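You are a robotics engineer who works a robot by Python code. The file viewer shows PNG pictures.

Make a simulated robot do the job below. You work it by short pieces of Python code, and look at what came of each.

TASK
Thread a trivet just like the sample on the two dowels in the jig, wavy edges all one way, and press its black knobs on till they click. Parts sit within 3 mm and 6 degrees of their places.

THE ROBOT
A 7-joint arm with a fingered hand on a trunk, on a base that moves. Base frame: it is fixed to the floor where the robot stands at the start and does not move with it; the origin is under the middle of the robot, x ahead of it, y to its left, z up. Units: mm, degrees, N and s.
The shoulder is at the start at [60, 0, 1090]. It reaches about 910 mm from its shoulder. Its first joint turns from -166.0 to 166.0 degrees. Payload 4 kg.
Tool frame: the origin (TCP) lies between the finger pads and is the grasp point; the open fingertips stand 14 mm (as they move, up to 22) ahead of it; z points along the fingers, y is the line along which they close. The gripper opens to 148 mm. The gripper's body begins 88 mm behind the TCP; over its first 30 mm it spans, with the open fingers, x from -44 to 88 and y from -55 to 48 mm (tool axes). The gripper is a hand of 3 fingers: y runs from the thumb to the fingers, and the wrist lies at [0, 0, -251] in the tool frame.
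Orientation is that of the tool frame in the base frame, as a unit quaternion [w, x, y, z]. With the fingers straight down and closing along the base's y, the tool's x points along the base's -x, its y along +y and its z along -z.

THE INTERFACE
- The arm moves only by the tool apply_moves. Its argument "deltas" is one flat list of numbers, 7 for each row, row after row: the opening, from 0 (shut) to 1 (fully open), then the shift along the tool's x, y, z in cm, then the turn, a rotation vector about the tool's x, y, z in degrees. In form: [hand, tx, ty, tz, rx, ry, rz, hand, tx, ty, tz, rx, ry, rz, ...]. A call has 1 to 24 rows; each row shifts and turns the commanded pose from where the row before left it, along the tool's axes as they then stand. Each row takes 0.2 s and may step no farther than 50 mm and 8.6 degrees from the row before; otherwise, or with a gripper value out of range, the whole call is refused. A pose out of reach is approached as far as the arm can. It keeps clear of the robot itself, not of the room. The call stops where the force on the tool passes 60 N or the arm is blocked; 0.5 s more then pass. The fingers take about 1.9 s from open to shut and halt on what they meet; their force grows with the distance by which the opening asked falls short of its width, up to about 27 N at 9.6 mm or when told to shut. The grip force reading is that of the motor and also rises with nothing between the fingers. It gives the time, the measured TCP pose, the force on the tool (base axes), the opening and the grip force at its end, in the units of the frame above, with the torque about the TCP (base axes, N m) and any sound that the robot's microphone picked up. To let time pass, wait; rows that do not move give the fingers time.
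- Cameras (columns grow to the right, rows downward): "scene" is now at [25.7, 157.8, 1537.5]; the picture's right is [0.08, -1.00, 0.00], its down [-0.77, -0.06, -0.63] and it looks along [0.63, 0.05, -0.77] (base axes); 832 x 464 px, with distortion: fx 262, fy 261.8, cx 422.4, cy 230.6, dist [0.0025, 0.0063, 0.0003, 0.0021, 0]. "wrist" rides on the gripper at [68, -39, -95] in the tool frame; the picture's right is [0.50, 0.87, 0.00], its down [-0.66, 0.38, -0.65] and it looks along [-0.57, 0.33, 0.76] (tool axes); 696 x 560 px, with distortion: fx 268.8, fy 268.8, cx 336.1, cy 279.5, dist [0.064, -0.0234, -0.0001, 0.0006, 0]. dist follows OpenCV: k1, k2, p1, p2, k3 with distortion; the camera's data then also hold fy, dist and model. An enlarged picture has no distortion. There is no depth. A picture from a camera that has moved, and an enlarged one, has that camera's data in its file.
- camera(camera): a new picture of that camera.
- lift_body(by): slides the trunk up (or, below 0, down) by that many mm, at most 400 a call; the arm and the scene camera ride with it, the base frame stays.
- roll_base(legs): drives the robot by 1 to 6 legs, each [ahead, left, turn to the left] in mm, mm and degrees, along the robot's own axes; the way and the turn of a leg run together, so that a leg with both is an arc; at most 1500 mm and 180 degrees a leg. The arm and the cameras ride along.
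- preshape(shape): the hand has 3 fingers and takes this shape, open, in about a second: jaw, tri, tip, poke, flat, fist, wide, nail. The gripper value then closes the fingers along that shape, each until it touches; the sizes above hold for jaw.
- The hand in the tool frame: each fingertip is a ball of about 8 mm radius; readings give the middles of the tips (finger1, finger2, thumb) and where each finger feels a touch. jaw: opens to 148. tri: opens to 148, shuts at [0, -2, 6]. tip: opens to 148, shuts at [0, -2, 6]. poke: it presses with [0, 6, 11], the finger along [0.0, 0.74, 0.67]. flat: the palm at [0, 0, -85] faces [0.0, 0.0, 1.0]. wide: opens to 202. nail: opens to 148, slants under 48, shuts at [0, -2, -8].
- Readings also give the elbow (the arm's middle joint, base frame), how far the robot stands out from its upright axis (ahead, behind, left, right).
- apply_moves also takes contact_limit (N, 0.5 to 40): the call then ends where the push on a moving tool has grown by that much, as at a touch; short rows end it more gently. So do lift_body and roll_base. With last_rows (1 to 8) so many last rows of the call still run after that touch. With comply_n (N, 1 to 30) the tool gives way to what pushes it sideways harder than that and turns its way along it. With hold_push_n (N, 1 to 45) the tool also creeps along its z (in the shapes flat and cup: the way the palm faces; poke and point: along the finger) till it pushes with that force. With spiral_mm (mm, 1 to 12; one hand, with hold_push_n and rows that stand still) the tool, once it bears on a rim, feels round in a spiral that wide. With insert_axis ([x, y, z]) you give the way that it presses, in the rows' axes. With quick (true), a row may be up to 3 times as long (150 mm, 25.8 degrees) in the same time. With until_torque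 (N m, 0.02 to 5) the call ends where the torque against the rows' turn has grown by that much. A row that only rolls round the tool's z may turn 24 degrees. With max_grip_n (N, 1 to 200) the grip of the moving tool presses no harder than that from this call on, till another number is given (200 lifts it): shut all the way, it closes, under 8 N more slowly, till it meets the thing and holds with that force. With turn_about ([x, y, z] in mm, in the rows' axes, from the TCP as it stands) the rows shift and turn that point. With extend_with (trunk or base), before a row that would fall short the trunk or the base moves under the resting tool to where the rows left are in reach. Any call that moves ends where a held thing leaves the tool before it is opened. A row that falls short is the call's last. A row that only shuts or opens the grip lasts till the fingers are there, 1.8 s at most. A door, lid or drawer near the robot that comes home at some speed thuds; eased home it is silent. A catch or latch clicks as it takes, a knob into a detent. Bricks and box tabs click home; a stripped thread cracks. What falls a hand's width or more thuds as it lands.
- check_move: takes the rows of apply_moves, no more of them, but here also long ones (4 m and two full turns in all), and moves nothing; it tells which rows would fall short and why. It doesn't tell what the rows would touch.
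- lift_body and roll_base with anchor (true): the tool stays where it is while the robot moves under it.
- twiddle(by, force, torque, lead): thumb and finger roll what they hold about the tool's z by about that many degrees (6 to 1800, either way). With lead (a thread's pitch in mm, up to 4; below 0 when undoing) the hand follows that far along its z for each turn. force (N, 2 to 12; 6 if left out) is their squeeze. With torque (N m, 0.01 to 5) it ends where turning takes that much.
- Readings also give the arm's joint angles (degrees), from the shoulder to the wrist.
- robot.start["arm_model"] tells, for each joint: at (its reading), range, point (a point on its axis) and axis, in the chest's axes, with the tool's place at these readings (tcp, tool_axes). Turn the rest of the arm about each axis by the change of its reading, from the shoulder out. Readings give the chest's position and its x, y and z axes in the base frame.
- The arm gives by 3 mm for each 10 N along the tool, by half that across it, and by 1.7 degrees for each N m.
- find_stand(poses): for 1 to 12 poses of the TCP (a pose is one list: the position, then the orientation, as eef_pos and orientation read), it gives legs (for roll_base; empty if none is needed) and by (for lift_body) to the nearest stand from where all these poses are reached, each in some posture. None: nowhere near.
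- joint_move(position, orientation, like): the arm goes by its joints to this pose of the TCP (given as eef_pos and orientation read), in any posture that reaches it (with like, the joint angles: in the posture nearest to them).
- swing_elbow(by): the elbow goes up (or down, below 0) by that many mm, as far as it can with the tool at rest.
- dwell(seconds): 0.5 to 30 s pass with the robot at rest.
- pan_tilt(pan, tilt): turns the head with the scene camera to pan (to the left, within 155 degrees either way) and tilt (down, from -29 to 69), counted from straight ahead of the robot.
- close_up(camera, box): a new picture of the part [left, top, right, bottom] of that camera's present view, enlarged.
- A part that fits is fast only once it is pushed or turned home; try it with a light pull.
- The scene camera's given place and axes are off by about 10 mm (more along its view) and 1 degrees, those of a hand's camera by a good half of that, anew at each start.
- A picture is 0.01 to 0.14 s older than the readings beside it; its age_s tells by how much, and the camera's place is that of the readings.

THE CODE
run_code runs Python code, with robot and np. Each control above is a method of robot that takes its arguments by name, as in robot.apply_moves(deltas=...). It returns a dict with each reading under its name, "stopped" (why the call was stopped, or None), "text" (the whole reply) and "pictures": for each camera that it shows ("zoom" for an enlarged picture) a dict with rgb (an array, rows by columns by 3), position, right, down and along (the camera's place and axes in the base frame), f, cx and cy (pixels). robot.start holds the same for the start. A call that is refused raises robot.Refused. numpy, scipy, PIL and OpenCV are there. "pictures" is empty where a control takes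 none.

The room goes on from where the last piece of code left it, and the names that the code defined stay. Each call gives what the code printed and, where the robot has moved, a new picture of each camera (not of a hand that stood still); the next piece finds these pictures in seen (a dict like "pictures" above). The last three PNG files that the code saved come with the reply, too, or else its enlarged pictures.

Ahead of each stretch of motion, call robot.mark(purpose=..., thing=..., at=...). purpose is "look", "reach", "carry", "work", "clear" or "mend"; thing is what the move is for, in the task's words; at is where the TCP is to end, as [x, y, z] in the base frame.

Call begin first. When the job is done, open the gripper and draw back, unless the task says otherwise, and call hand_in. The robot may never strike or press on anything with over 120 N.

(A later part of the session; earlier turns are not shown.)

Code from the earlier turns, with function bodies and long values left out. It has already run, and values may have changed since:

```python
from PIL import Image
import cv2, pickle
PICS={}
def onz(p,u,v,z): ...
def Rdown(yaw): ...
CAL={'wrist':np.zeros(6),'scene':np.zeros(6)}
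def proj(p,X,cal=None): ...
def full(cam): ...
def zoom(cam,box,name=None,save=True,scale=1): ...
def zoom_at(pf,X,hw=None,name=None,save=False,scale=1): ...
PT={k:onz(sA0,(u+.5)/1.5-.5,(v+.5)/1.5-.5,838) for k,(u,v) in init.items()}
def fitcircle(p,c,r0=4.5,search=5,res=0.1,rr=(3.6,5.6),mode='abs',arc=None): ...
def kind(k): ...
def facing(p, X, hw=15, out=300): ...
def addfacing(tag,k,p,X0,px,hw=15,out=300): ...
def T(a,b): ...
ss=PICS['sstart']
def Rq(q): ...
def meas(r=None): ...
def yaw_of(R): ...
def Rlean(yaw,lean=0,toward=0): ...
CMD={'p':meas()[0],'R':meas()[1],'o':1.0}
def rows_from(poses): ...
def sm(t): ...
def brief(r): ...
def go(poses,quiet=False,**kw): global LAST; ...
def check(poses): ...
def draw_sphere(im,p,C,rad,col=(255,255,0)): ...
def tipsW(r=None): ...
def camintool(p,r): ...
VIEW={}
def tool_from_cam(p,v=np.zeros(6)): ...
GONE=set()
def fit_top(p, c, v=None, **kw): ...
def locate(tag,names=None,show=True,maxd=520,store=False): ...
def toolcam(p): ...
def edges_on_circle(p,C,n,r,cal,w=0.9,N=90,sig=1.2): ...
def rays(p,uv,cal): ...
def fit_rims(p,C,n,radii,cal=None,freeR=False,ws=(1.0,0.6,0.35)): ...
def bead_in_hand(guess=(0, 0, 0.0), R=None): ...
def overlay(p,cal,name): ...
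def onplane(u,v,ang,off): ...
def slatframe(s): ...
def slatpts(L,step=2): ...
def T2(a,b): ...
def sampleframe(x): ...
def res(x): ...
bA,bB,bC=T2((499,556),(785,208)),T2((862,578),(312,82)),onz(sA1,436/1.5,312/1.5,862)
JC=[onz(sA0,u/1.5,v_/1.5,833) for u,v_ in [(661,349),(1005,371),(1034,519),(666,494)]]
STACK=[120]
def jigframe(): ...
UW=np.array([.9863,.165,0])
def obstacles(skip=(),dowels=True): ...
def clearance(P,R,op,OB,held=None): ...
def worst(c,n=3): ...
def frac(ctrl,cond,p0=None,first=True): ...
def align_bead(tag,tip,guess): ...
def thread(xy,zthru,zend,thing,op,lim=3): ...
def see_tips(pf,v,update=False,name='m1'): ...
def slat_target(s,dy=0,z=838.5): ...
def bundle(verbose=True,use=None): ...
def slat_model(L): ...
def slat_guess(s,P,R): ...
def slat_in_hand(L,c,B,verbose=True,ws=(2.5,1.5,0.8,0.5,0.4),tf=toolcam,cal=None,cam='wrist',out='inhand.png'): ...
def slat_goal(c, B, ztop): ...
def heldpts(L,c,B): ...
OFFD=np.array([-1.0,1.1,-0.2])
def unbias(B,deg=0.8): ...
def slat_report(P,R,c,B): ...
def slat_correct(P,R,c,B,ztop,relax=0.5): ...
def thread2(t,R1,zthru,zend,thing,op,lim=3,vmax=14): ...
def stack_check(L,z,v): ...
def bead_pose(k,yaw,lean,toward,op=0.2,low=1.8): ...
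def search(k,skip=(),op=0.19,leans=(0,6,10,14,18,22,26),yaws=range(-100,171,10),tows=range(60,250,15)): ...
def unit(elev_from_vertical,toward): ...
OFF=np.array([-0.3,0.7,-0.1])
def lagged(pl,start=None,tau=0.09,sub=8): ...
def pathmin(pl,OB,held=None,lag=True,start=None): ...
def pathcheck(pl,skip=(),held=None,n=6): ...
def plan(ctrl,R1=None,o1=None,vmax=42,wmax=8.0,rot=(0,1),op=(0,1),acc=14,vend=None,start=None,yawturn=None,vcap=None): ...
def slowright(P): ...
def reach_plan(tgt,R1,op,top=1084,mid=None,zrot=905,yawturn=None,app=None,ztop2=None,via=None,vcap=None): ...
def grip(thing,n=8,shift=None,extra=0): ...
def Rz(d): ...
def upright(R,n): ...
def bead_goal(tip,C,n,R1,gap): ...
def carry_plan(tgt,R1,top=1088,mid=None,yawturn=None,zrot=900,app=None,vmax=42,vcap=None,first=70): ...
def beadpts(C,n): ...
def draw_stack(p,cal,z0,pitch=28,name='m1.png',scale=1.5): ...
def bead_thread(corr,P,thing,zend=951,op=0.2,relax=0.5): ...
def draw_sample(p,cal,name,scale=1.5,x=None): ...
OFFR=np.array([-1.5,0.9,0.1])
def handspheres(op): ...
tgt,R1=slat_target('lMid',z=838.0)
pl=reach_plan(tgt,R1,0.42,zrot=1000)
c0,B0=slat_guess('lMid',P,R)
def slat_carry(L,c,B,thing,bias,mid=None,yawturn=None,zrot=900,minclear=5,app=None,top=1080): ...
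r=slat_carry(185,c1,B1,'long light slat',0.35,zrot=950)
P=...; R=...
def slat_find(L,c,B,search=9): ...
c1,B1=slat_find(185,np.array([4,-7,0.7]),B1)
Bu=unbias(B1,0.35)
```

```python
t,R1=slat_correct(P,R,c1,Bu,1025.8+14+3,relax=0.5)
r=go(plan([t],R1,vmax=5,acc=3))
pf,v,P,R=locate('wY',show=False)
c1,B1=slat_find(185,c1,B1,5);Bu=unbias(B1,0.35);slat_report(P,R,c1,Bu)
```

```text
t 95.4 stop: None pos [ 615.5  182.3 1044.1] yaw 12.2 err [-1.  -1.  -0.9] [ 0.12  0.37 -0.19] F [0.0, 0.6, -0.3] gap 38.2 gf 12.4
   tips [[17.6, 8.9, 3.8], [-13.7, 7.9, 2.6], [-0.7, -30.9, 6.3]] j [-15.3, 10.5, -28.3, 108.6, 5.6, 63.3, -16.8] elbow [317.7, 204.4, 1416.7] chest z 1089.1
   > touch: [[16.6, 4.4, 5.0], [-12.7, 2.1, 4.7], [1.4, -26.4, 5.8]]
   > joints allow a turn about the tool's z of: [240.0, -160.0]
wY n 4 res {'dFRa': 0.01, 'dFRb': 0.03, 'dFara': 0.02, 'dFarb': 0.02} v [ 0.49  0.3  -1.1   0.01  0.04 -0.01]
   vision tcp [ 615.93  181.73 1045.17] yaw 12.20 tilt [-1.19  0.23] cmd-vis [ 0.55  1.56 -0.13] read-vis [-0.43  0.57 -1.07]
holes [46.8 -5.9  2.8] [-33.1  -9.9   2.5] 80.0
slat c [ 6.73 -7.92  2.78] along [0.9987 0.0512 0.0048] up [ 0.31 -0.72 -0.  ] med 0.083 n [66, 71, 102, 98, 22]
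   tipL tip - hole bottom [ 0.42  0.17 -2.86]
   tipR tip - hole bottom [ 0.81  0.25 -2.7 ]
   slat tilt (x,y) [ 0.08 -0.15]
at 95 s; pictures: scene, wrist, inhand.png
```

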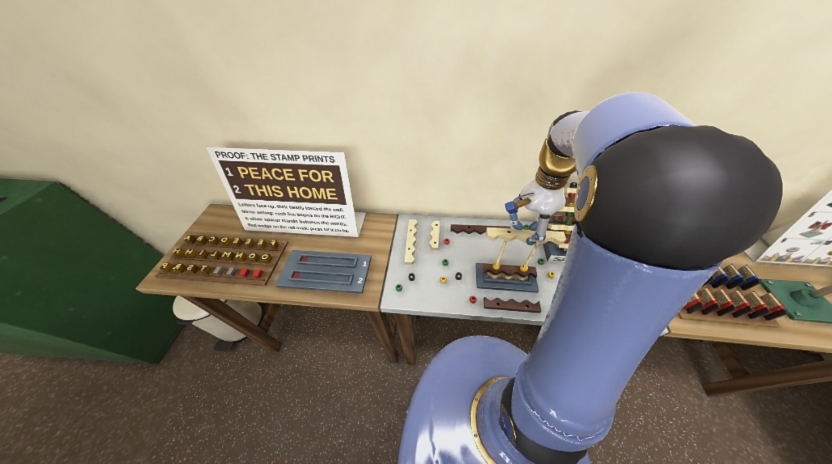

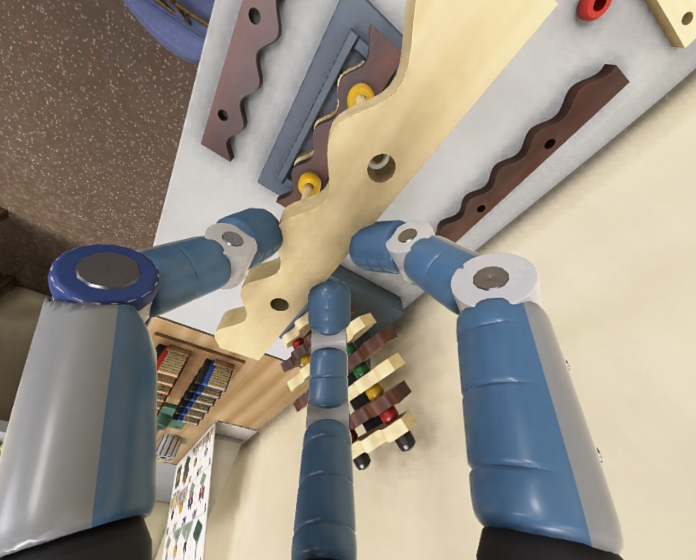

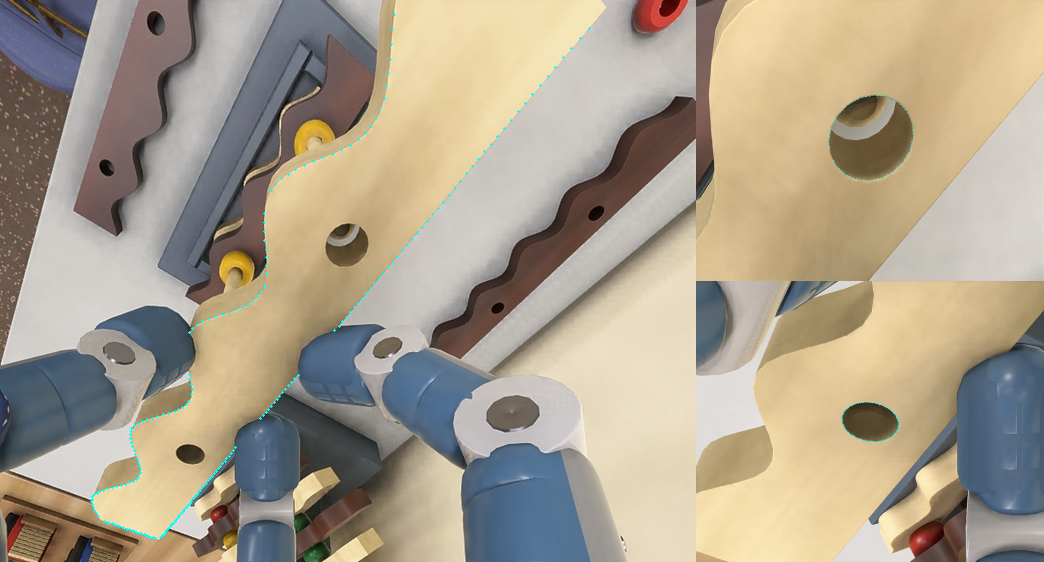

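```python
t,R1=slat_correct(P,R,c1,Bu,1025.8+14+3,relax=0.2)
print((t-CMD['p']).round(2))
ok=thread2(t,R1,1021,949,'long light slat',0.46,lim=4,vmax=12)
if ok:STACK.append(185)
pf,v,P,R=locate('wZ',show=False)
draw_stack(zoom('wrist',[200,0,520,300]),{'wrist':CAL['wrist']+v},848)
```

```text
[0.31 0.21 0.21]
through: F [0.4, 0.7, -0.9] z 1021.0
down: F [1.0, -0.6, -0.9] pos [617.0, 183.4, 949.5] None
t 100.4 stop: None pos [616.9 183.4 949.8] yaw 12.5 err [ 0.1 -0.1  0.8] [ 0.01 -0.07 -0.15] F [0.9, -0.3, -0.9] gap 67.9 gf 0.1
   tips [[35.6, 21.0, 5.7], [-35.2, 21.1, 6.3], [-0.4, -42.4, 6.1]] j [-12.4, 19.2, -25.7, 116.8, 10.9, 47.0, -21.4] elbow [364.5, 219.3, 1397.2] chest z 1089.1
   > mean force: [-0.12, -0.07, -0.13]
   > joints allow a turn about the tool's z of: [240.0, -220.0]
wZ n 4 res {'g3': 0.06, 'y2': 0.59, 'dFRb': 0.02, 'dFara': 0.0} v [-0.23 -0.48  1.23  0.01 -0.02  0.12]
   vision tcp [617.1  182.9  948.96] yaw 12.52 tilt [-0.77 -0.05] cmd-vis [-0.32  0.6   0.04] read-vis [-0.2   0.5   0.84]
at 100 s; pictures: scene, wrist, m1.png
```

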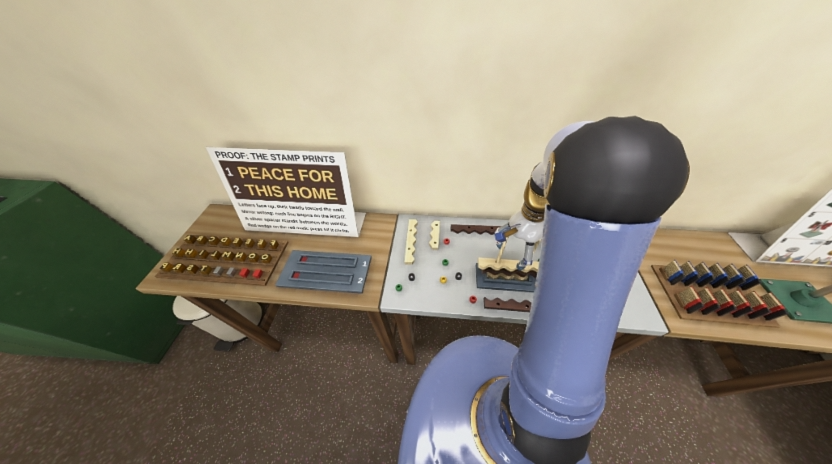

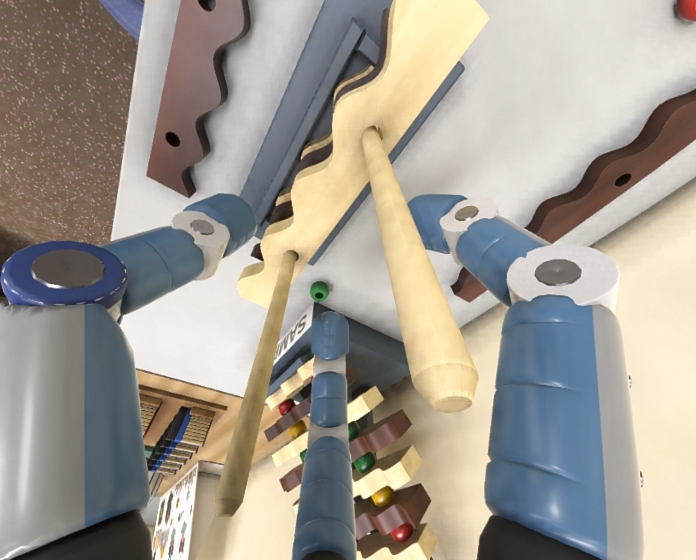

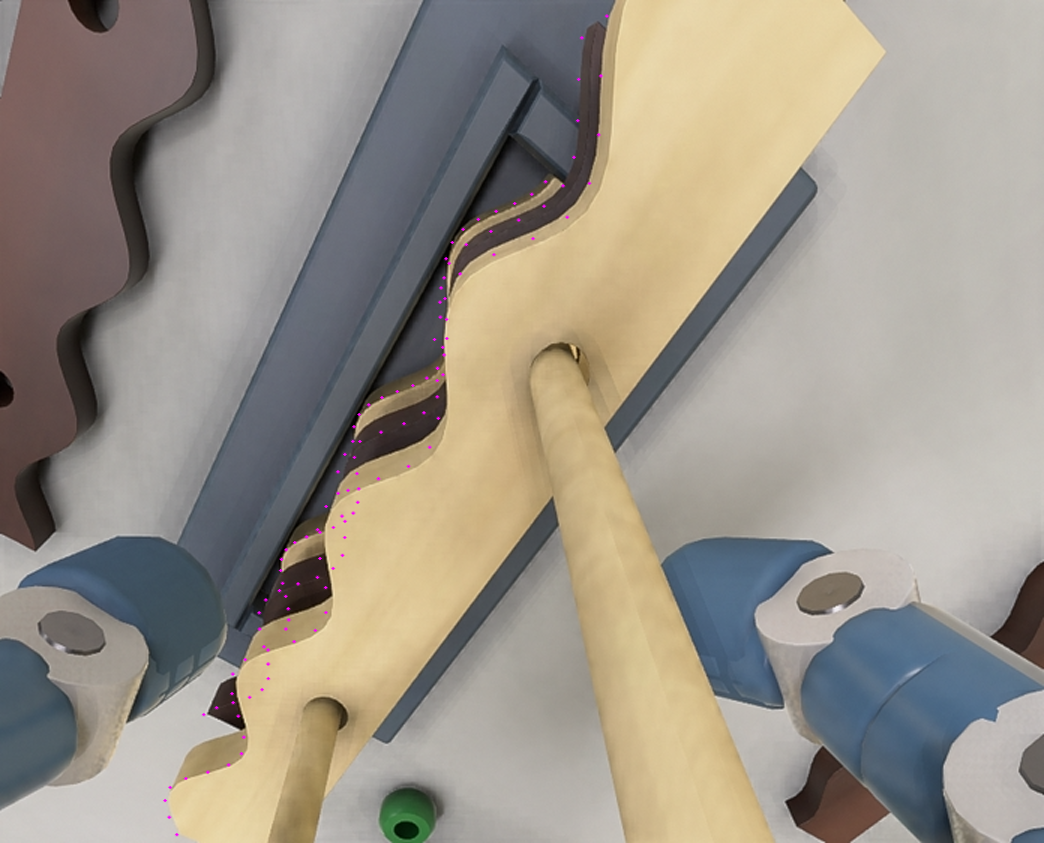

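```python
OB=obstacles(['g3']);res_=[]
for yaw in list(range(54,80,3))+list(range(-66,-40,3)):
  for lean in (0,3,5,7):
    for tw in (range(60,260,20) if lean else [0]):
      P1,R1,h=bead_pose('g3',yaw,lean,tw,0.18,low=0.8);c=clearance(P1,R1,0.18,OB);res_.append((round(min(c.values()),1),yaw,lean,tw,worst(c,4),h.round(1).tolist()))
for lean in (0,3,5,7):
    for x in sorted([x for x in res_ if x[2]==lean],key=lambda x:-x[0])[:3]:print(x)
im=PICS['wN']['rgb'].copy();cal={'wrist':CAL['wrist']+VIEW['wN']}
for u,v_ in proj(PICS['wN'],[JC[0]+(JC[1]-JC[0])*s for s in np.linspace(.7,1,20)]+[JC[1]+(JC[2]-JC[1])*s for s in np.linspace(0,.4,20)]+[bA-[0,0,z] for z in range(0,42,2)],cal):cv2.circle(im,(int(u),int(v_)),1,(255,0,255),-1)
Image.fromarray(im).crop((0,0,400,400)).resize((1000,1000),Image.LANCZOS).save('m1.png')
```

```text
(np.float64(4.1), 63, 0, 0, [('fing-jig', 4.1), ('fing-box', 4.2), ('fing-sample', 4.6), ('palm-sample', 7.7)], [8.8, 8.8, 8.8])
(np.float64(3.0), 66, 0, 0, [('fing-jig', 3.0), ('fing-sample', 5.5), ('fing-box', 6.2), ('palm-sample', 7.9)], [8.8, 8.8, 8.8])
(np.float64(2.0), 60, 0, 0, [('fing-box', 2.0), ('fing-sample', 4.0), ('fing-jig', 5.3), ('palm-sample', 6.9)], [8.8, 8.8, 8.8])
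(np.float64(4.0), 63, 3, 80, [('fing-jig', 4.0), ('fing-sample', 5.4), ('fing-box', 5.6), ('palm-sample', 9.6)], [8.8, 9.4, 10.7])
(np.float64(4.0), 63, 3, 200, [('fing-jig', 4.0), ('fing-box', 4.1), ('fing-sample', 6.0), ('fing-y2', 10.0)], [9.4, 10.7, 8.8])
(np.float64(3.9), 63, 3, 60, [('fing-sample', 3.9), ('fing-jig', 4.2), ('fing-box', 5.3), ('palm-sample', 7.7)], [8.9, 8.8, 10.5])
(np.float64(4.6), 60, 5, 100, [('fing-box', 4.6), ('fing-jig', 4.9), ('fing-sample', 7.6), ('fing-y2', 11.2)], [8.8, 10.9, 12.0])
(np.float64(4.4), 60, 5, 80, [('fing-box', 4.4), ('fing-jig', 5.2), ('fing-sample', 5.2), ('palm-sample', 9.7)], [8.8, 9.9, 12.0])
(np.float64(4.4), 60, 5, 120, [('fing-box', 4.4), ('fing-jig', 4.7), ('fing-sample', 8.7), ('fing-y2', 10.5)], [8.8, 11.6, 11.6])
(np.float64(5.1), 60, 7, 80, [('fing-jig', 5.1), ('fing-box', 5.3), ('fing-sample', 6.4), ('palm-sample', 10.8)], [8.8, 10.3, 13.2])
(np.float64(4.8), 60, 7, 100, [('fing-jig', 4.8), ('fing-box', 5.5), ('fing-sample', 8.9), ('fing-y2', 12.1)], [8.8, 11.7, 13.2])
(np.float64(4.6), 69, 7, 240, [('fing-jig', 4.6), ('fing-sample', 4.7), ('fing-box', 5.1), ('fing-stack', 10.7)], [12.3, 13.0, 8.8])
at 100 s; pictures: m1.png
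```

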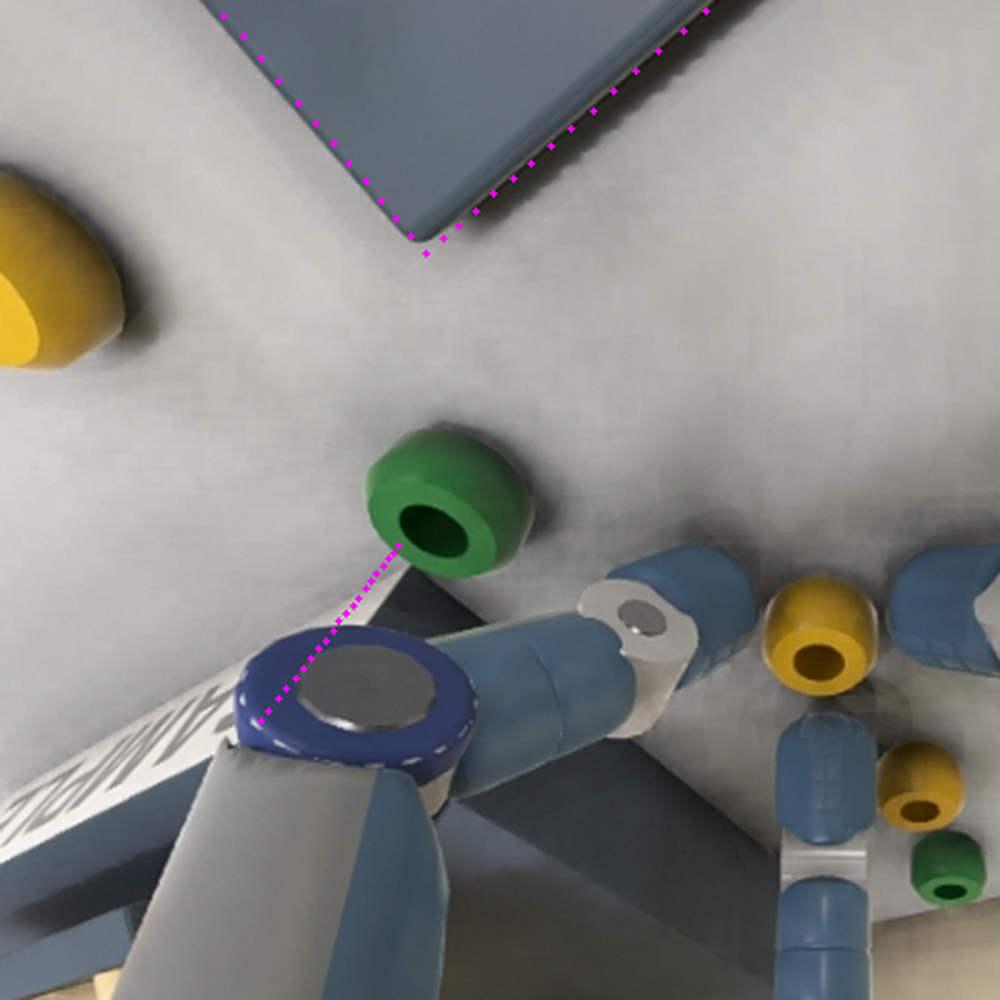

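```python
P1,R1,h=bead_pose('g3',61.5,4.5,105,0.18,low=0.9);print(P1,h,worst(clearance(P1,R1,0.18,OB),4))
res_=[]
for el,az in [(0,0),(4,100),(7,100),(5,140),(8,140),(6,180),(10,120),(10,160)]:
    a=unit(el,az);pl=reach_plan(P1+OFF,R1,0.18,app=a/a[2],zrot=1020,vcap=slowright);b=pathmin(pl,OB);b.pop('palm-dowel',0);res_.append((sum(sorted(x[0] for x in b.values())[:4]),el,az,[(k,)+b[k] for k in sorted(b,key=lambda k:b[k][0])[:5]]))
res_.sort(key=lambda x:-x[0])
for x in res_[:4]:print(x)
_,el,az,info=res_[0];a=unit(el,az);APP=a/a[2]
if info[0][1]>3.5:
    pl=reach_plan(P1+OFFR+[0,0.3,-0.3],R1,0.18,app=APP,zrot=1020,vcap=slowright)
    robot.mark(purpose='reach',thing='green bead',at=list(P1))
    r=go(pl)
    pf,v,P,R=locate('wa',show=False)
    print('tcp - wanted',(P-P1).round(2),'tips over table',[round((P+R@np.array(t_))[2]-822.5,1) for t_ in r['fingertips']],r['moment'])
    Image.fromarray(pf['rgb'][:8,:8]).save('x.png')
```

```text
[689.46614221  81.17339573 838.98536772] [ 8.9        10.89435897 11.71723219] [('fing-jig', 4.3), ('fing-box', 5.4), ('fing-sample', 8.0), ('fing-y2', 11.6)]
(25.4, 10, 120, [('fing-sample', 4.1, 'z876'), ('fing-jig', 4.3, 'z838'), ('fing-box', 5.4, 'z838'), ('fing-y2', 11.6, 'z838'), ('palm-sample', 12.6, 'z838')])
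(24.5, 8, 140, [('fing-sample', 3.2, 'z876'), ('fing-jig', 4.3, 'z838'), ('fing-box', 5.4, 'z838'), ('fing-y2', 11.6, 'z838'), ('palm-sample', 12.6, 'z838')])
(23.400000000000002, 10, 160, [('fing-jig', 4.3, 'z838'), ('fing-sample', 4.4, 'z875'), ('fing-box', 5.4, 'z839'), ('fing-dowel', 9.3, '~z986'), ('fing-y2', 11.6, 'z838')])
(22.8, 7, 100, [('fing-sample', 1.5, 'z876'), ('fing-jig', 4.3, 'z838'), ('fing-box', 5.4, 'z838'), ('fing-y2', 11.6, 'z838'), ('palm-sample', 12.6, 'z838')])
t 104.8 stop: None pos [687.3  81.8 839.1] yaw 61.5 err [-0.7 -0.6  0.3] [-0.05  0.16  0.12] F [-0.3, -0.1, 0.4] gap 26.6 gf 0.1
   tips [[18.4, 9.5, 5.8], [-19.0, 11.1, 6.3], [0.0, -21.1, 5.9]] j [6.4, 40.7, -18.0, 104.3, 12.8, 35.4, -81.3] elbow [474.8, 184.0, 1323.2] chest z 1089.7
   > joints allow a turn about the tool's z of: [290.0, -150.0]
wa n 3 res {'g3': 0.05, 'g4': 0.03, 'y2': 0.02} v [-0.13 -0.36 -0.23 -0.03  0.05 -0.05]
   vision tcp [688.56  81.18 839.58] yaw 61.53 tilt [ 0.88 -4.44] cmd-vis [-0.59  1.19 -0.79] read-vis [-1.26  0.62 -0.48]
tcp - wanted [-0.91  0.01  0.59] tips over table [np.float64(9.8), np.float64(11.1), np.float64(12.5)] [-0.02, 0.0, -0.01]
at 105 s; pictures: scene, wrist, x.png
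```

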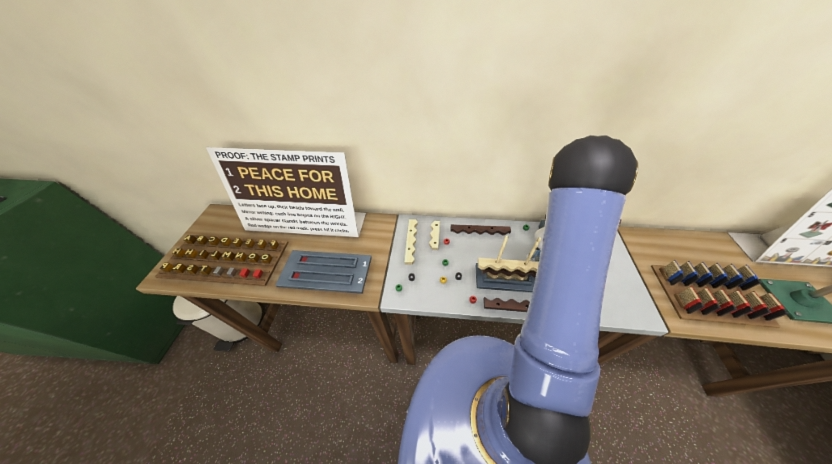

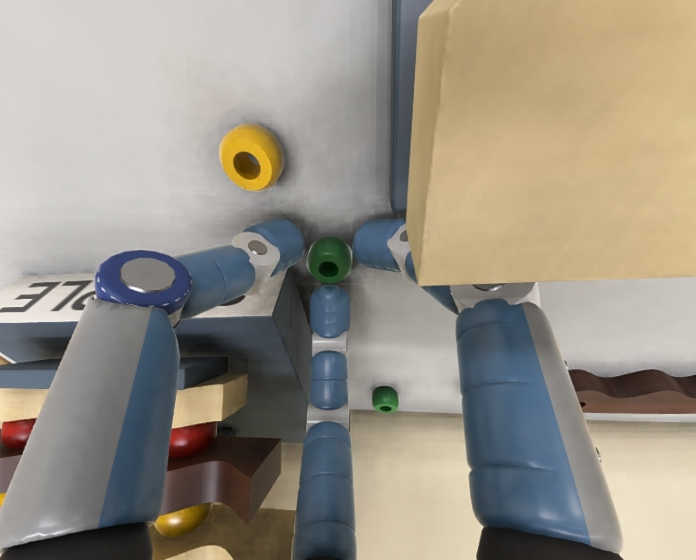

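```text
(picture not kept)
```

```python
def bead_carry(tip,thing,C,n,dyaw=0,app=None,vcap=None,zrot=900,minclear=2.5,mid=None,tag='wb'):
    R1=Rz(dyaw)@upright(CMD['R'],n);t=bead_goal(tip,C,n,R1,16)+OFFD
    pl=carry_plan(t,R1,app=app,vcap=vcap,zrot=zrot,mid=mid);b=pathcheck(pl,held=beadpts(C,n))
    if min(x[0] for x in b.values())<minclear:return None
    robot.mark(purpose='carry',thing=thing,at=[t[0],t[1],950])
    r=go(pl)
    return align_bead(tag,tip,C)
def good_hold(C,n,r):
    T=r['text'];line=[l for l in T.split('\n') if l.startswith('touch')]
    ok=bool(line) and '-,' not in line[0] and ' -]' not in line[0] and C[2]<3.2 and abs(r['force'][2])<3
    if not ok:print('HOLD DOUBTFUL')
    return ok
r=grip('green bead',8,extra=1);GONE.add('g3')
C,n=bead_in_hand((0,0.5,2),CMD['R'])
if good_hold(C,n,r):
    out=bead_carry('tipR','green bead',C,n,0,APP,slowright,zrot=1000)
    if out:corr,P,R,C,n=out
```

```text
t 106.1 stop: None pos [687.3  81.8 839.3] yaw 61.5 err [-0.7 -0.6  0.5] [-0.05  0.16  0.12] F [0.1, 0.2, 0.5] gap 16.9 gf 7.8
   tips [[13.3, 8.1, 5.4], [-14.2, 8.0, 5.4], [0.0, -14.3, 4.9]] j [6.4, 40.6, -18.0, 104.3, 12.8, 35.4, -81.3] elbow [471.2, 185.8, 1323.1] chest z 1089.7
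   > mean force: [0.17, 0.2, -0.01]
   > touch: [[8.2, 5.4, 5.0], [-8.5, 6.0, 5.6], [-1.1, -7.9, 5.0]]
   > joints allow a turn about the tool's z of: [290.0, -150.0]
bead top in tool [-0.14  1.77  2.07] tilt [ 0.6  2.1 -0.1] med 0.024
16 rows; clearance [('fing-jig', 6.0, '~z839'), ('fing-box', 6.8, '~z839'), ('fing-sample', 7.9, '~z876'), ('held-box', 13.4, '~z839'), ('fing-y2', 13.4, '~z839'), ('palm-sample', 14.0, '~z839')]
t 109.7 stop: None pos [ 613.8  146.9 1057.2] yaw 61.5 err [ 1.9 -0.3 -0.5] [-0.19 -0.11  0.05] F [0.0, -0.2, -1.2] gap 17.1 gf 7.9
   tips [[13.3, 8.1, 5.4], [-14.2, 8.0, 5.4], [0.0, -14.3, 4.9]] j [-7.5, 6.9, -22.8, 110.3, 0.3, 61.4, -66.0] elbow [300.7, 185.4, 1418.1] chest z 1089.5
   > touch: [[7.5, 5.8, 5.3], [-9.8, 6.0, 5.0], [-2.2, -7.1, 5.4]]
   > joints allow a turn about the tool's z of: [240.0, -100.0]
wb n 7 res {'r4': 0.11, 'g2': 0.03, 'y1': 0.09, 'y2': 0.06, 'lLefta': 0.04, 'lShorta': 0.04, 'lShortb': 0.03} v [-0.66 -0.01  1.93 -0.05  0.    0.01]
   vision tcp [ 613.75  146.59 1057.63] yaw 61.47 tilt [ 1.61 -2.59] cmd-vis [-1.84  0.57  0.05] read-vis [ 0.05  0.31 -0.43]
bead top in tool [-0.71  1.75  1.98] tilt [ 1.1 -0.6 -0. ] med 0.019
tip seen [ 614.28  147.74 1025.79] r 2.18 n 69 map [ 613.94  147.46 1025.79]
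corr [-1.18  0.04 -0.  ] gap above tip 15.9
at 110 s; pictures: scene, wrist, inhand.png
```

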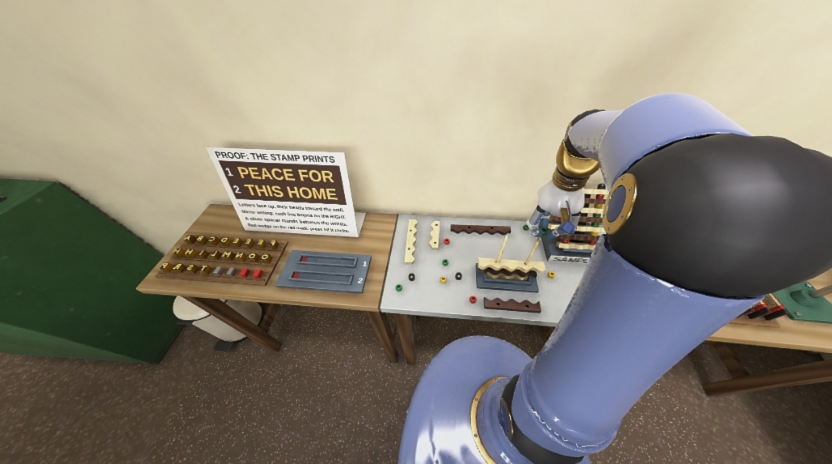

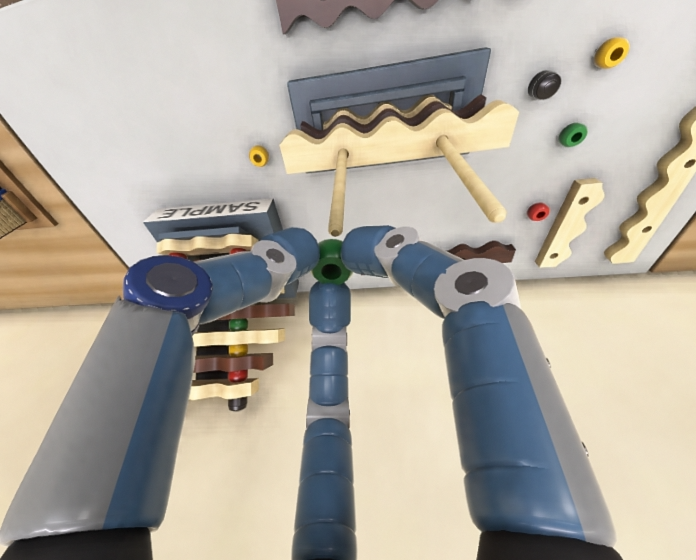

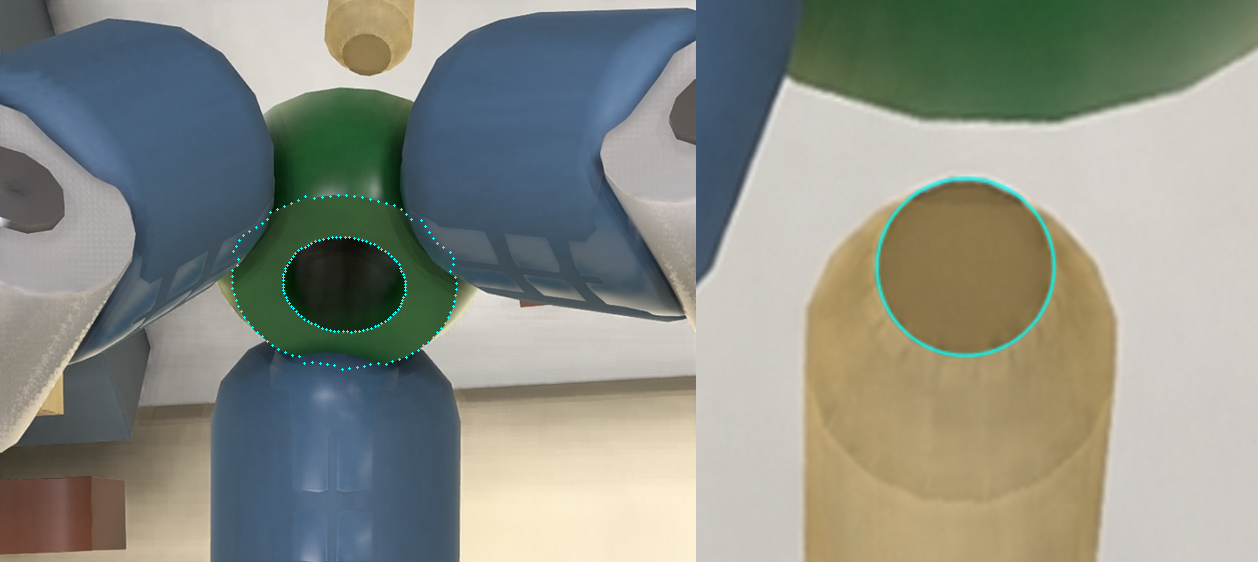

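```python
def bead_reach(k,thing,yaw,op=0.2,tag='wr',minclear=3,z=838.0,zrot=905,**kw):
    P1=np.array([*PT[k][:2],z]);R1=Rdown(yaw)
    pl=reach_plan(P1+OFF,R1,op,zrot=zrot,**kw);b=pathcheck(pl,[k])
    if min(x[0] for x in b.values())<minclear:return None
    robot.mark(purpose='reach',thing=thing,at=list(P1))
    r=go(pl)
    pf,v,P,R=locate(tag,show=False)
    print('tcp - wanted',(P-P1).round(2));Image.fromarray(pf['rgb'][:8,:8]).save('x.png')
    return P-P1
ok=bead_thread(corr,P,'green bead',zend=950)
if ok:
    e=bead_reach('g2','green bead',72)
```

```text
through: F [0.2, 0.9, -0.3] z 1024.8
down: F [-0.4, 0.5, 0.2] pos [611.1, 147.3, 950.7] None
t 115.1 stop: None pos [611.1 147.4 950.5] yaw 61.5 err [-0.1 -0.1  0.5] [-0.22 -0.22  0.05] F [0.9, 0.6, 0.0] gap 30.6 gf 0.1
   tips [[19.6, 10.8, 5.1], [-20.1, 11.3, 5.9], [-0.3, -21.8, 6.0]] j [-7.3, 16.4, -23.7, 120.2, 6.0, 42.9, -70.6] elbow [351.6, 204.0, 1403.7] chest z 1089.7
   > mean force: [0.4, -0.1, 0.0]
   > joints allow a turn about the tool's z of: [290.0, -110.0]
17 rows; clearance [('fing-dowel', 8.0, '~z1005'), ('palm-dowel', 10.1, '~z950'), ('fing-k2', 12.5, 'z837'), ('fing-lShort', 19.5, 'z837'), ('fing-y1', 33.1, 'z837'), ('fing-stack', 36.3, 'z856')]
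t 118.8 stop: None pos [613.2 377.1 837.6] yaw 71.8 err [ 0.4 -0.3 -0.3] [ 0.13  0.1  -0.19] F [-0.2, 0.1, 0.8] gap 31.0 gf 0.1
   tips [[19.7, 11.6, 5.0], [-20.1, 11.3, 5.9], [-0.5, -22.8, 6.3]] j [-22.4, 36.5, -7.3, 110.9, 8.2, 33.2, -51.4] elbow [420.5, 300.8, 1341.9] chest z 1089.4
   > joints allow a turn about the tool's z of: [270.0, -180.0]
wr n 5 res {'g2': 0.06, 'y1': 0.01, 'dFara': 0.05, 'lShorta': 0.05, 'lShortb': 0.1} v [-0.73 -1.19  1.07 -0.07 -0.01  0.03]
   vision tcp [613.47 376.51 837.68] yaw 71.74 tilt [-0.25  0.19] cmd-vis [-0.7   0.86  0.22] read-vis [-0.27  0.59 -0.08]
tcp - wanted [ 0.4  -0.16 -0.32]
at 119 s; pictures: scene, wrist, x.png
```

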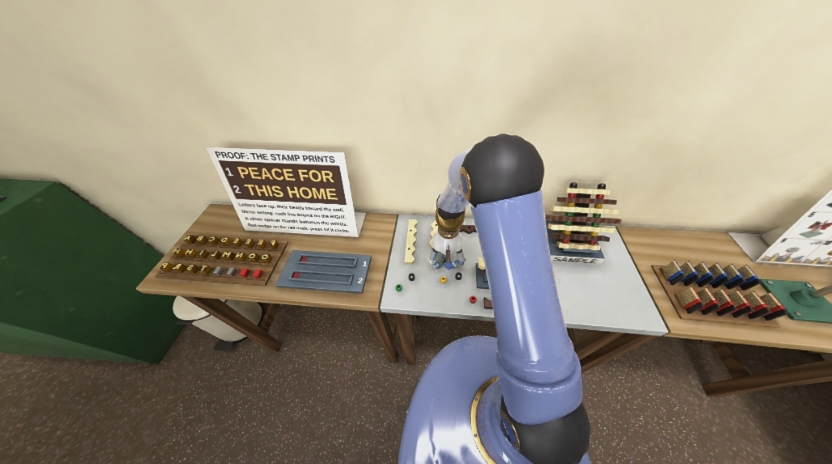

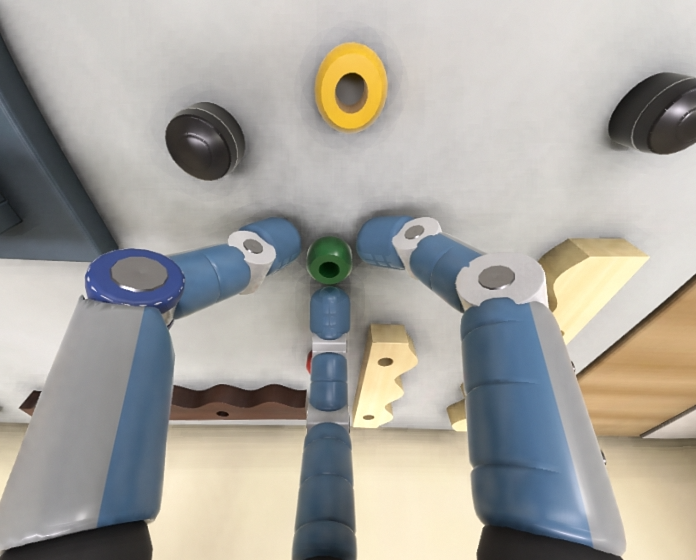

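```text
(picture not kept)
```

```python
pf,v,P,R=locate('wc',show=False)
KN=[(zoom_at(pf,PT[k]-[0,0,7],hw=62,name='knob_'+k,save=(k=='k2'),scale=1.3),{'wrist':CAL['wrist']+v}) for k in('k2','k1')]
r=grip('green bead',8,extra=1);GONE.add('g2')
C,n=bead_in_hand((0,0.5,1),CMD['R'])
if good_hold(C,n,r):
    out=bead_carry('tipL','green bead',C,n,-42,mid=[[CMD['p'][0],CMD['p'][1]-10,1088]],zrot=930)
    if out:corr,P,R,C,n=out
```

```text
wc n 5 res {'g2': 0.06, 'y1': 0.01, 'dFara': 0.05, 'lShorta': 0.05, 'lShortb': 0.09} v [-0.73 -1.2   1.06 -0.07 -0.    0.03]
   vision tcp [613.47 376.51 837.68] yaw 71.74 tilt [-0.25  0.19] cmd-vis [-0.7   0.86  0.22] read-vis [-0.27  0.59 -0.08]
t 120.2 stop: None pos [613.3 377.1 837.9] yaw 71.8 err [ 0.5 -0.3  0. ] [ 0.13  0.1  -0.19] F [0.2, -0.3, 0.0] gap 17.0 gf 5.5
   tips [[13.7, 7.9, 5.0], [-14.0, 7.8, 6.2], [0.2, -16.4, 5.8]] j [-22.4, 36.4, -7.3, 110.9, 8.2, 33.2, -51.4] elbow [420.5, 300.8, 1341.9] chest z 1089.4
   > mean force: [0.14, -0.12, -0.04]
   > touch: [[7.8, 4.3, 4.8], [-9.9, 3.3, 5.6], [-0.8, -9.5, 5.8]]
   > joints allow a turn about the tool's z of: [270.0, -180.0]
bead top in tool [-0.07 -0.23  0.79] tilt [-0.7 -0.1  0. ] med 0.021
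15 rows; clearance [('fing-k2', 16.6, '~z838'), ('held-dowel', 17.1, 'z1056'), ('fing-dowel', 18.9, 'z1056'), ('fing-lShort', 22.7, '~z838'), ('fing-y1', 34.1, '~z838'), ('fing-stack', 40.0, 'z857')]
t 123.6 stop: None pos [ 598.3  226.5 1054.5] yaw 30.0 err [-1.5 -1.1 -1.9] [ 0.15 -0.14 -0.  ] F [0.1, -0.7, -0.5] gap 18.5 gf 7.2
   tips [[12.8, 6.8, 5.3], [-12.8, 7.8, 4.3], [-0.5, -15.2, 4.3]] j [-17.0, 6.1, -21.2, 111.4, 1.9, 62.6, -24.2] elbow [291.9, 196.7, 1424.2] chest z 1089.4
   > touch: [[7.6, 4.7, 4.8], [-9.3, 4.7, 5.1], [-1.3, -10.3, 4.7]]
   > joints allow a turn about the tool's z of: [200.0, -150.0]
wb n 9 res {'r4': 0.05, 'g4': 0.01, 'dFRa': 0.03, 'dFRb': 0.02, 'dFara': 0.07, 'dFarb': 1.38, 'lLefta': 0.02, 'lShorta': 0.11, 'lShortb': 0.06} v [ 0.05 -0.59  0.07  0.01  0.02  0.02]
   vision tcp [ 599.92  226.68 1055.64] yaw 29.96 tilt [ 0.3 -0.4] cmd-vis [-0.08  0.94  0.8 ] read-vis [-1.62 -0.18 -1.14]
bead top in tool [-0.39 -0.23  0.33] tilt [0.1 0.2 0. ] med 0.022
tip seen [ 601.27  226.73 1025.86] r 2.14 n 63 map [ 600.67  226.34 1025.86]
corr [ 1.38  0.53 -0.  ] gap above tip 15.5
at 124 s; pictures: scene, wrist, knob_k2.png, inhand.png
```

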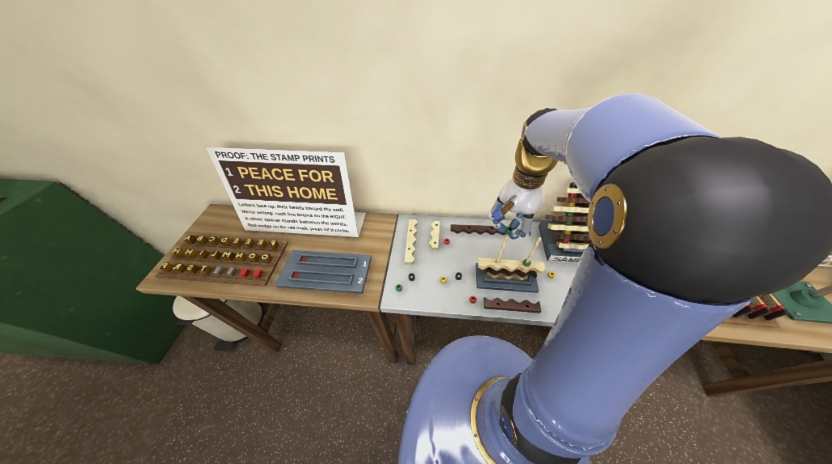

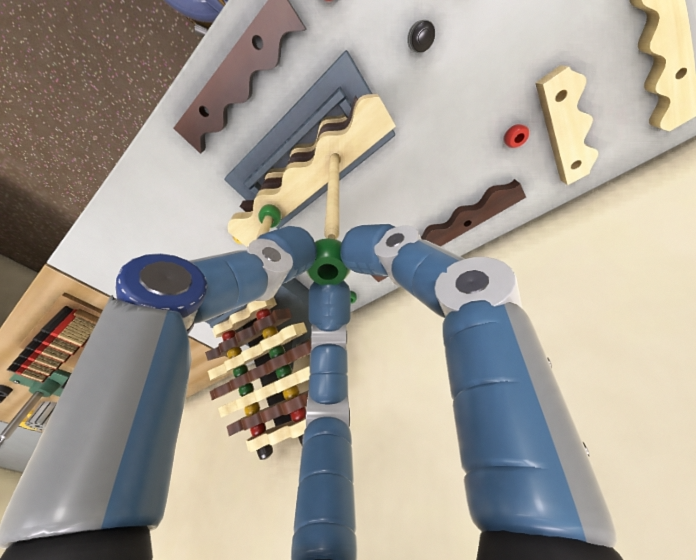

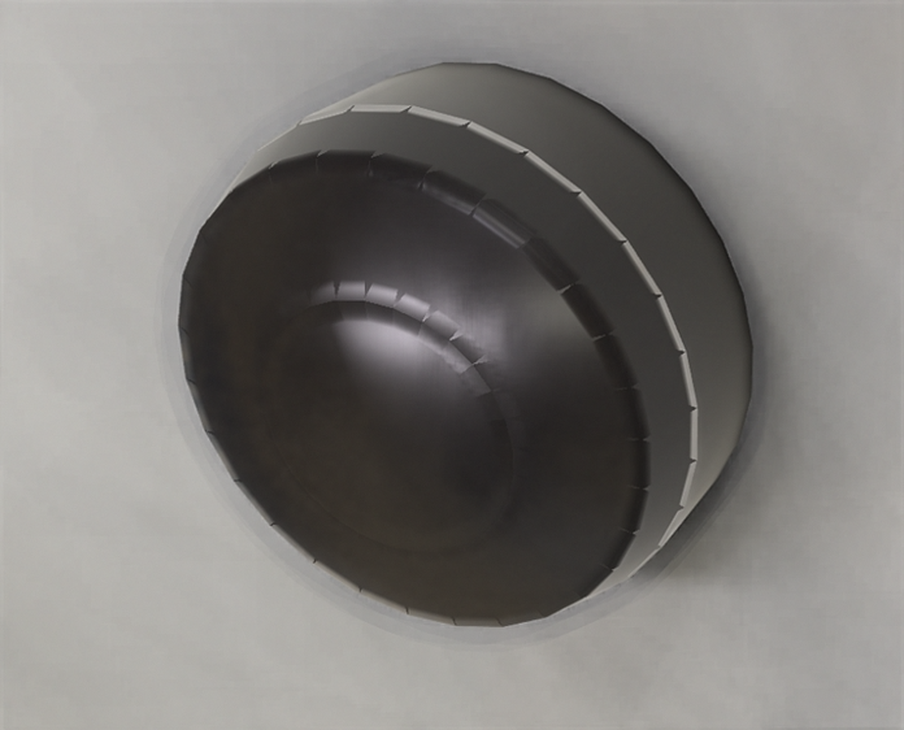

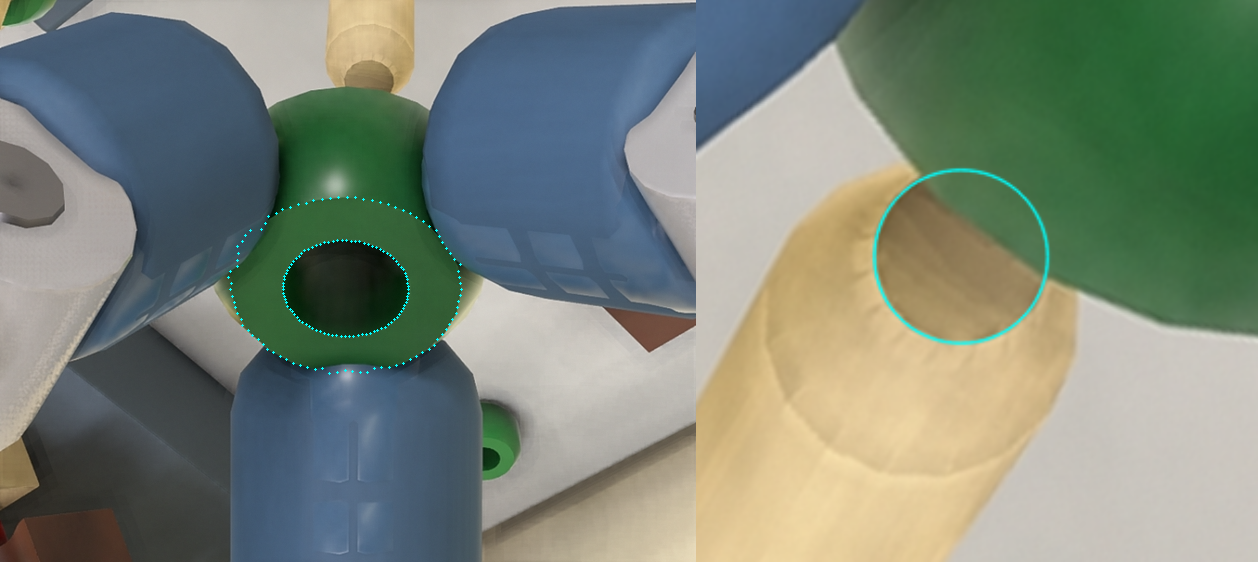

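```python
PT['tipL']=PT['tipL']+[0.45,0.25,0];PT['tipR']=PT['tipR']+[0.25,0.2,0]
ok=bead_thread(corr,P,'green bead',zend=950)
for tag,pts in [('wQ',[(522,251),(690,132),(352,392)]),('wI',[(200,349),(440,350),(600,352)]),('wK',[(520,229),(690,90)])]:
    for uv in pts:
        X=onz(PICS[tag],*uv,822.5);print(tag,X.round(0),round(X@UW,1))
for uv in [(378.3,286.3),(475,278),(255,299),(560,270)]:
    X=onz(ss,*uv,0);print('wall',X.round(0),round(X@UW))
zoom('wrist',[300,130,696,420],'g',scale=1.3);
```

```text
through: F [-0.3, -0.1, 1.3] z 1024.8
down: F [-0.3, 0.5, 0.9] pos [600.7, 226.5, 950.6] None
t 129.0 stop: None pos [600.7 226.7 950.8] yaw 30.0 err [-0.1 -1.5  0.8] [ 0.15 -0.14 -0.  ] F [0.9, -0.2, -0.6] gap 30.1 gf 0.0
   tips [[19.0, 10.4, 5.6], [-19.1, 11.5, 6.2], [0.2, -21.5, 4.1]] j [-17.7, 16.3, -23.1, 120.3, 8.3, 44.6, -29.7] elbow [347.0, 227.7, 1403.7] chest z 1091.8
   > mean force: [-0.11, 0.12, -0.11]
   > joints allow a turn about the tool's z of: [250.0, -160.0]
wQ [856. 177. 822.] 873.0
wQ [846. 232. 822.] 872.7
wQ [923. -58. 822.] 901.1
wI [889.   3. 822.] 876.9
wI [834. 333. 822.] 877.2
wI [797. 541. 822.] 875.7
wK [855. 256. 822.] 885.4
wK [830. 428. 822.] 889.3
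wall [804. 520.   0.] 879
wall [ 901. -113.    0.] 870
wall [ 673. 1292.    0.] 877
wall [ 994. -685.   -0.] 867
at 129 s; pictures: scene, wrist, g.png
```

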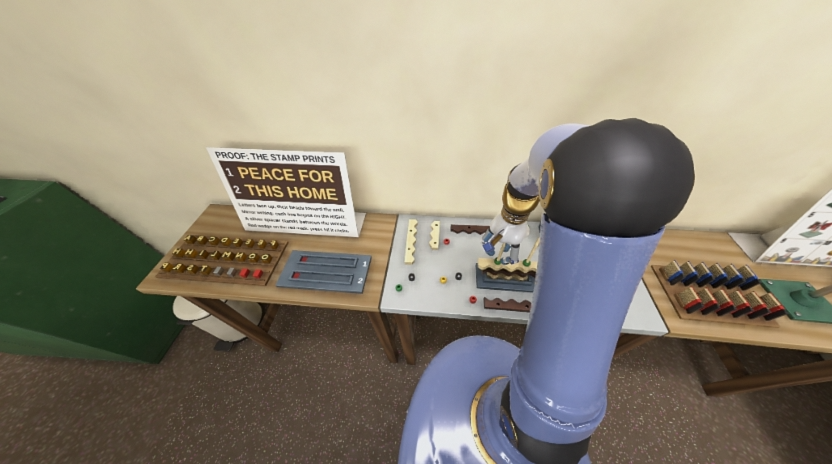

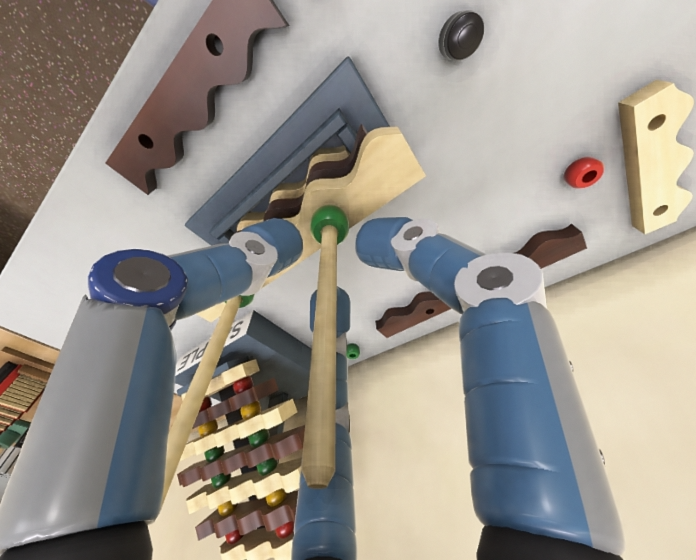

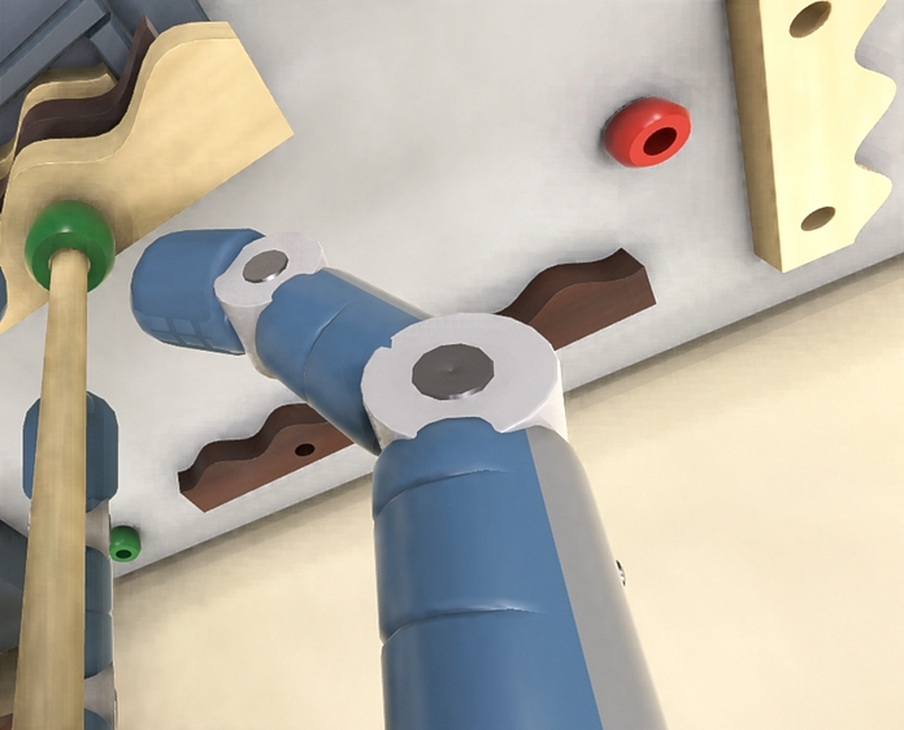

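```python
def slat_target2(s,y0=6.7,xoff=-20,dy=0,lean=0,op=0.4,low=1.3):
    # xoff along the tool's x for dy=0 (left is +); y0 from the hole line toward the straight edge
    c,e,w=slatframe(s);wa=np.degrees(np.arctan2(w[1],w[0]))%360
    R=Rlean(wa-180+dy,lean,wa);ex=Rdown(wa-180)[:,0];r_=8+74*op
    tips=np.array([[r_*np.cos(a),r_*np.sin(a),6] for a in np.radians([30,150,270])])@R.T;cen=R@[0,0,6.]
    T_=c-y0*w+xoff*ex-cen;T_[2]=822.5+8+low-tips[:,2].min()
    return T_,R,tips[:,2]+T_[2]-822.5
OB=obstacles()
for y0,op,lean in [(-2,0.55,1.5),(-1,0.52,2),(0,0.5,2),(-3,0.58,1)]:
    P1,R1,h=slat_target2('dFar',y0,-20,0,lean,op,0.7);print(y0,op,lean,P1.round(1),h.round(1),worst(clearance(P1,R1,op,OB),4))
P1,R1,h=slat_target2('dFar',-2,-20,0,1.5,0.56,0.6)
a=unit(4,190);APP=a/a[2]
pl=reach_plan(P1+OFFR,R1,0.56,app=APP,zrot=1000,vcap=lambda P:np.where(P[:,0]>740,30.,42.))
b=pathcheck(pl);check(pl)
```

```text
-2 0.55 1.5 [782.5 263.9 838.5] [10.6 10.6  8.7] [('fing-dFar', 3.3), ('wall', 8.3), ('cam-dFar', 85.8), ('palm-dFar', 86.6)]
-1 0.52 2 [783.4 264.1 838.8] [11.1 11.1  8.7] [('fing-dFar', 3.1), ('wall', 9.5), ('cam-dFar', 85.7), ('palm-dFar', 86.7)]
0 0.5 2 [784.4 264.3 838.8] [11.1 11.1  8.7] [('fing-dFar', 3.3), ('wall', 8.5), ('cam-dFar', 85.4), ('palm-dFar', 86.6)]
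-3 0.58 1 [781.5 263.8 838.1] [10.  10.   8.7] [('fing-dFar', 3.3), ('wall', 7.0), ('cam-dFar', 85.8), ('palm-dFar', 86.4)]
18 rows; clearance [('fing-dFar', 1.8, 'z842'), ('wall', 9.4, 'z838'), ('fing-dowel', 9.9, '~z989'), ('palm-dowel', 10.1, '~z950'), ('wrist-dowel', 37.1, '~z950'), ('cam-dowel', 56.3, '~z950')]
18 rows: every row is in reach
fingertips at the last pose, as now bent (base frame): [[788.0, 284.0, 834.0], [795.0, 247.0, 833.0], [759.0, 259.0, 833.0]]
at 129 s; pictures: scene, wrist
```

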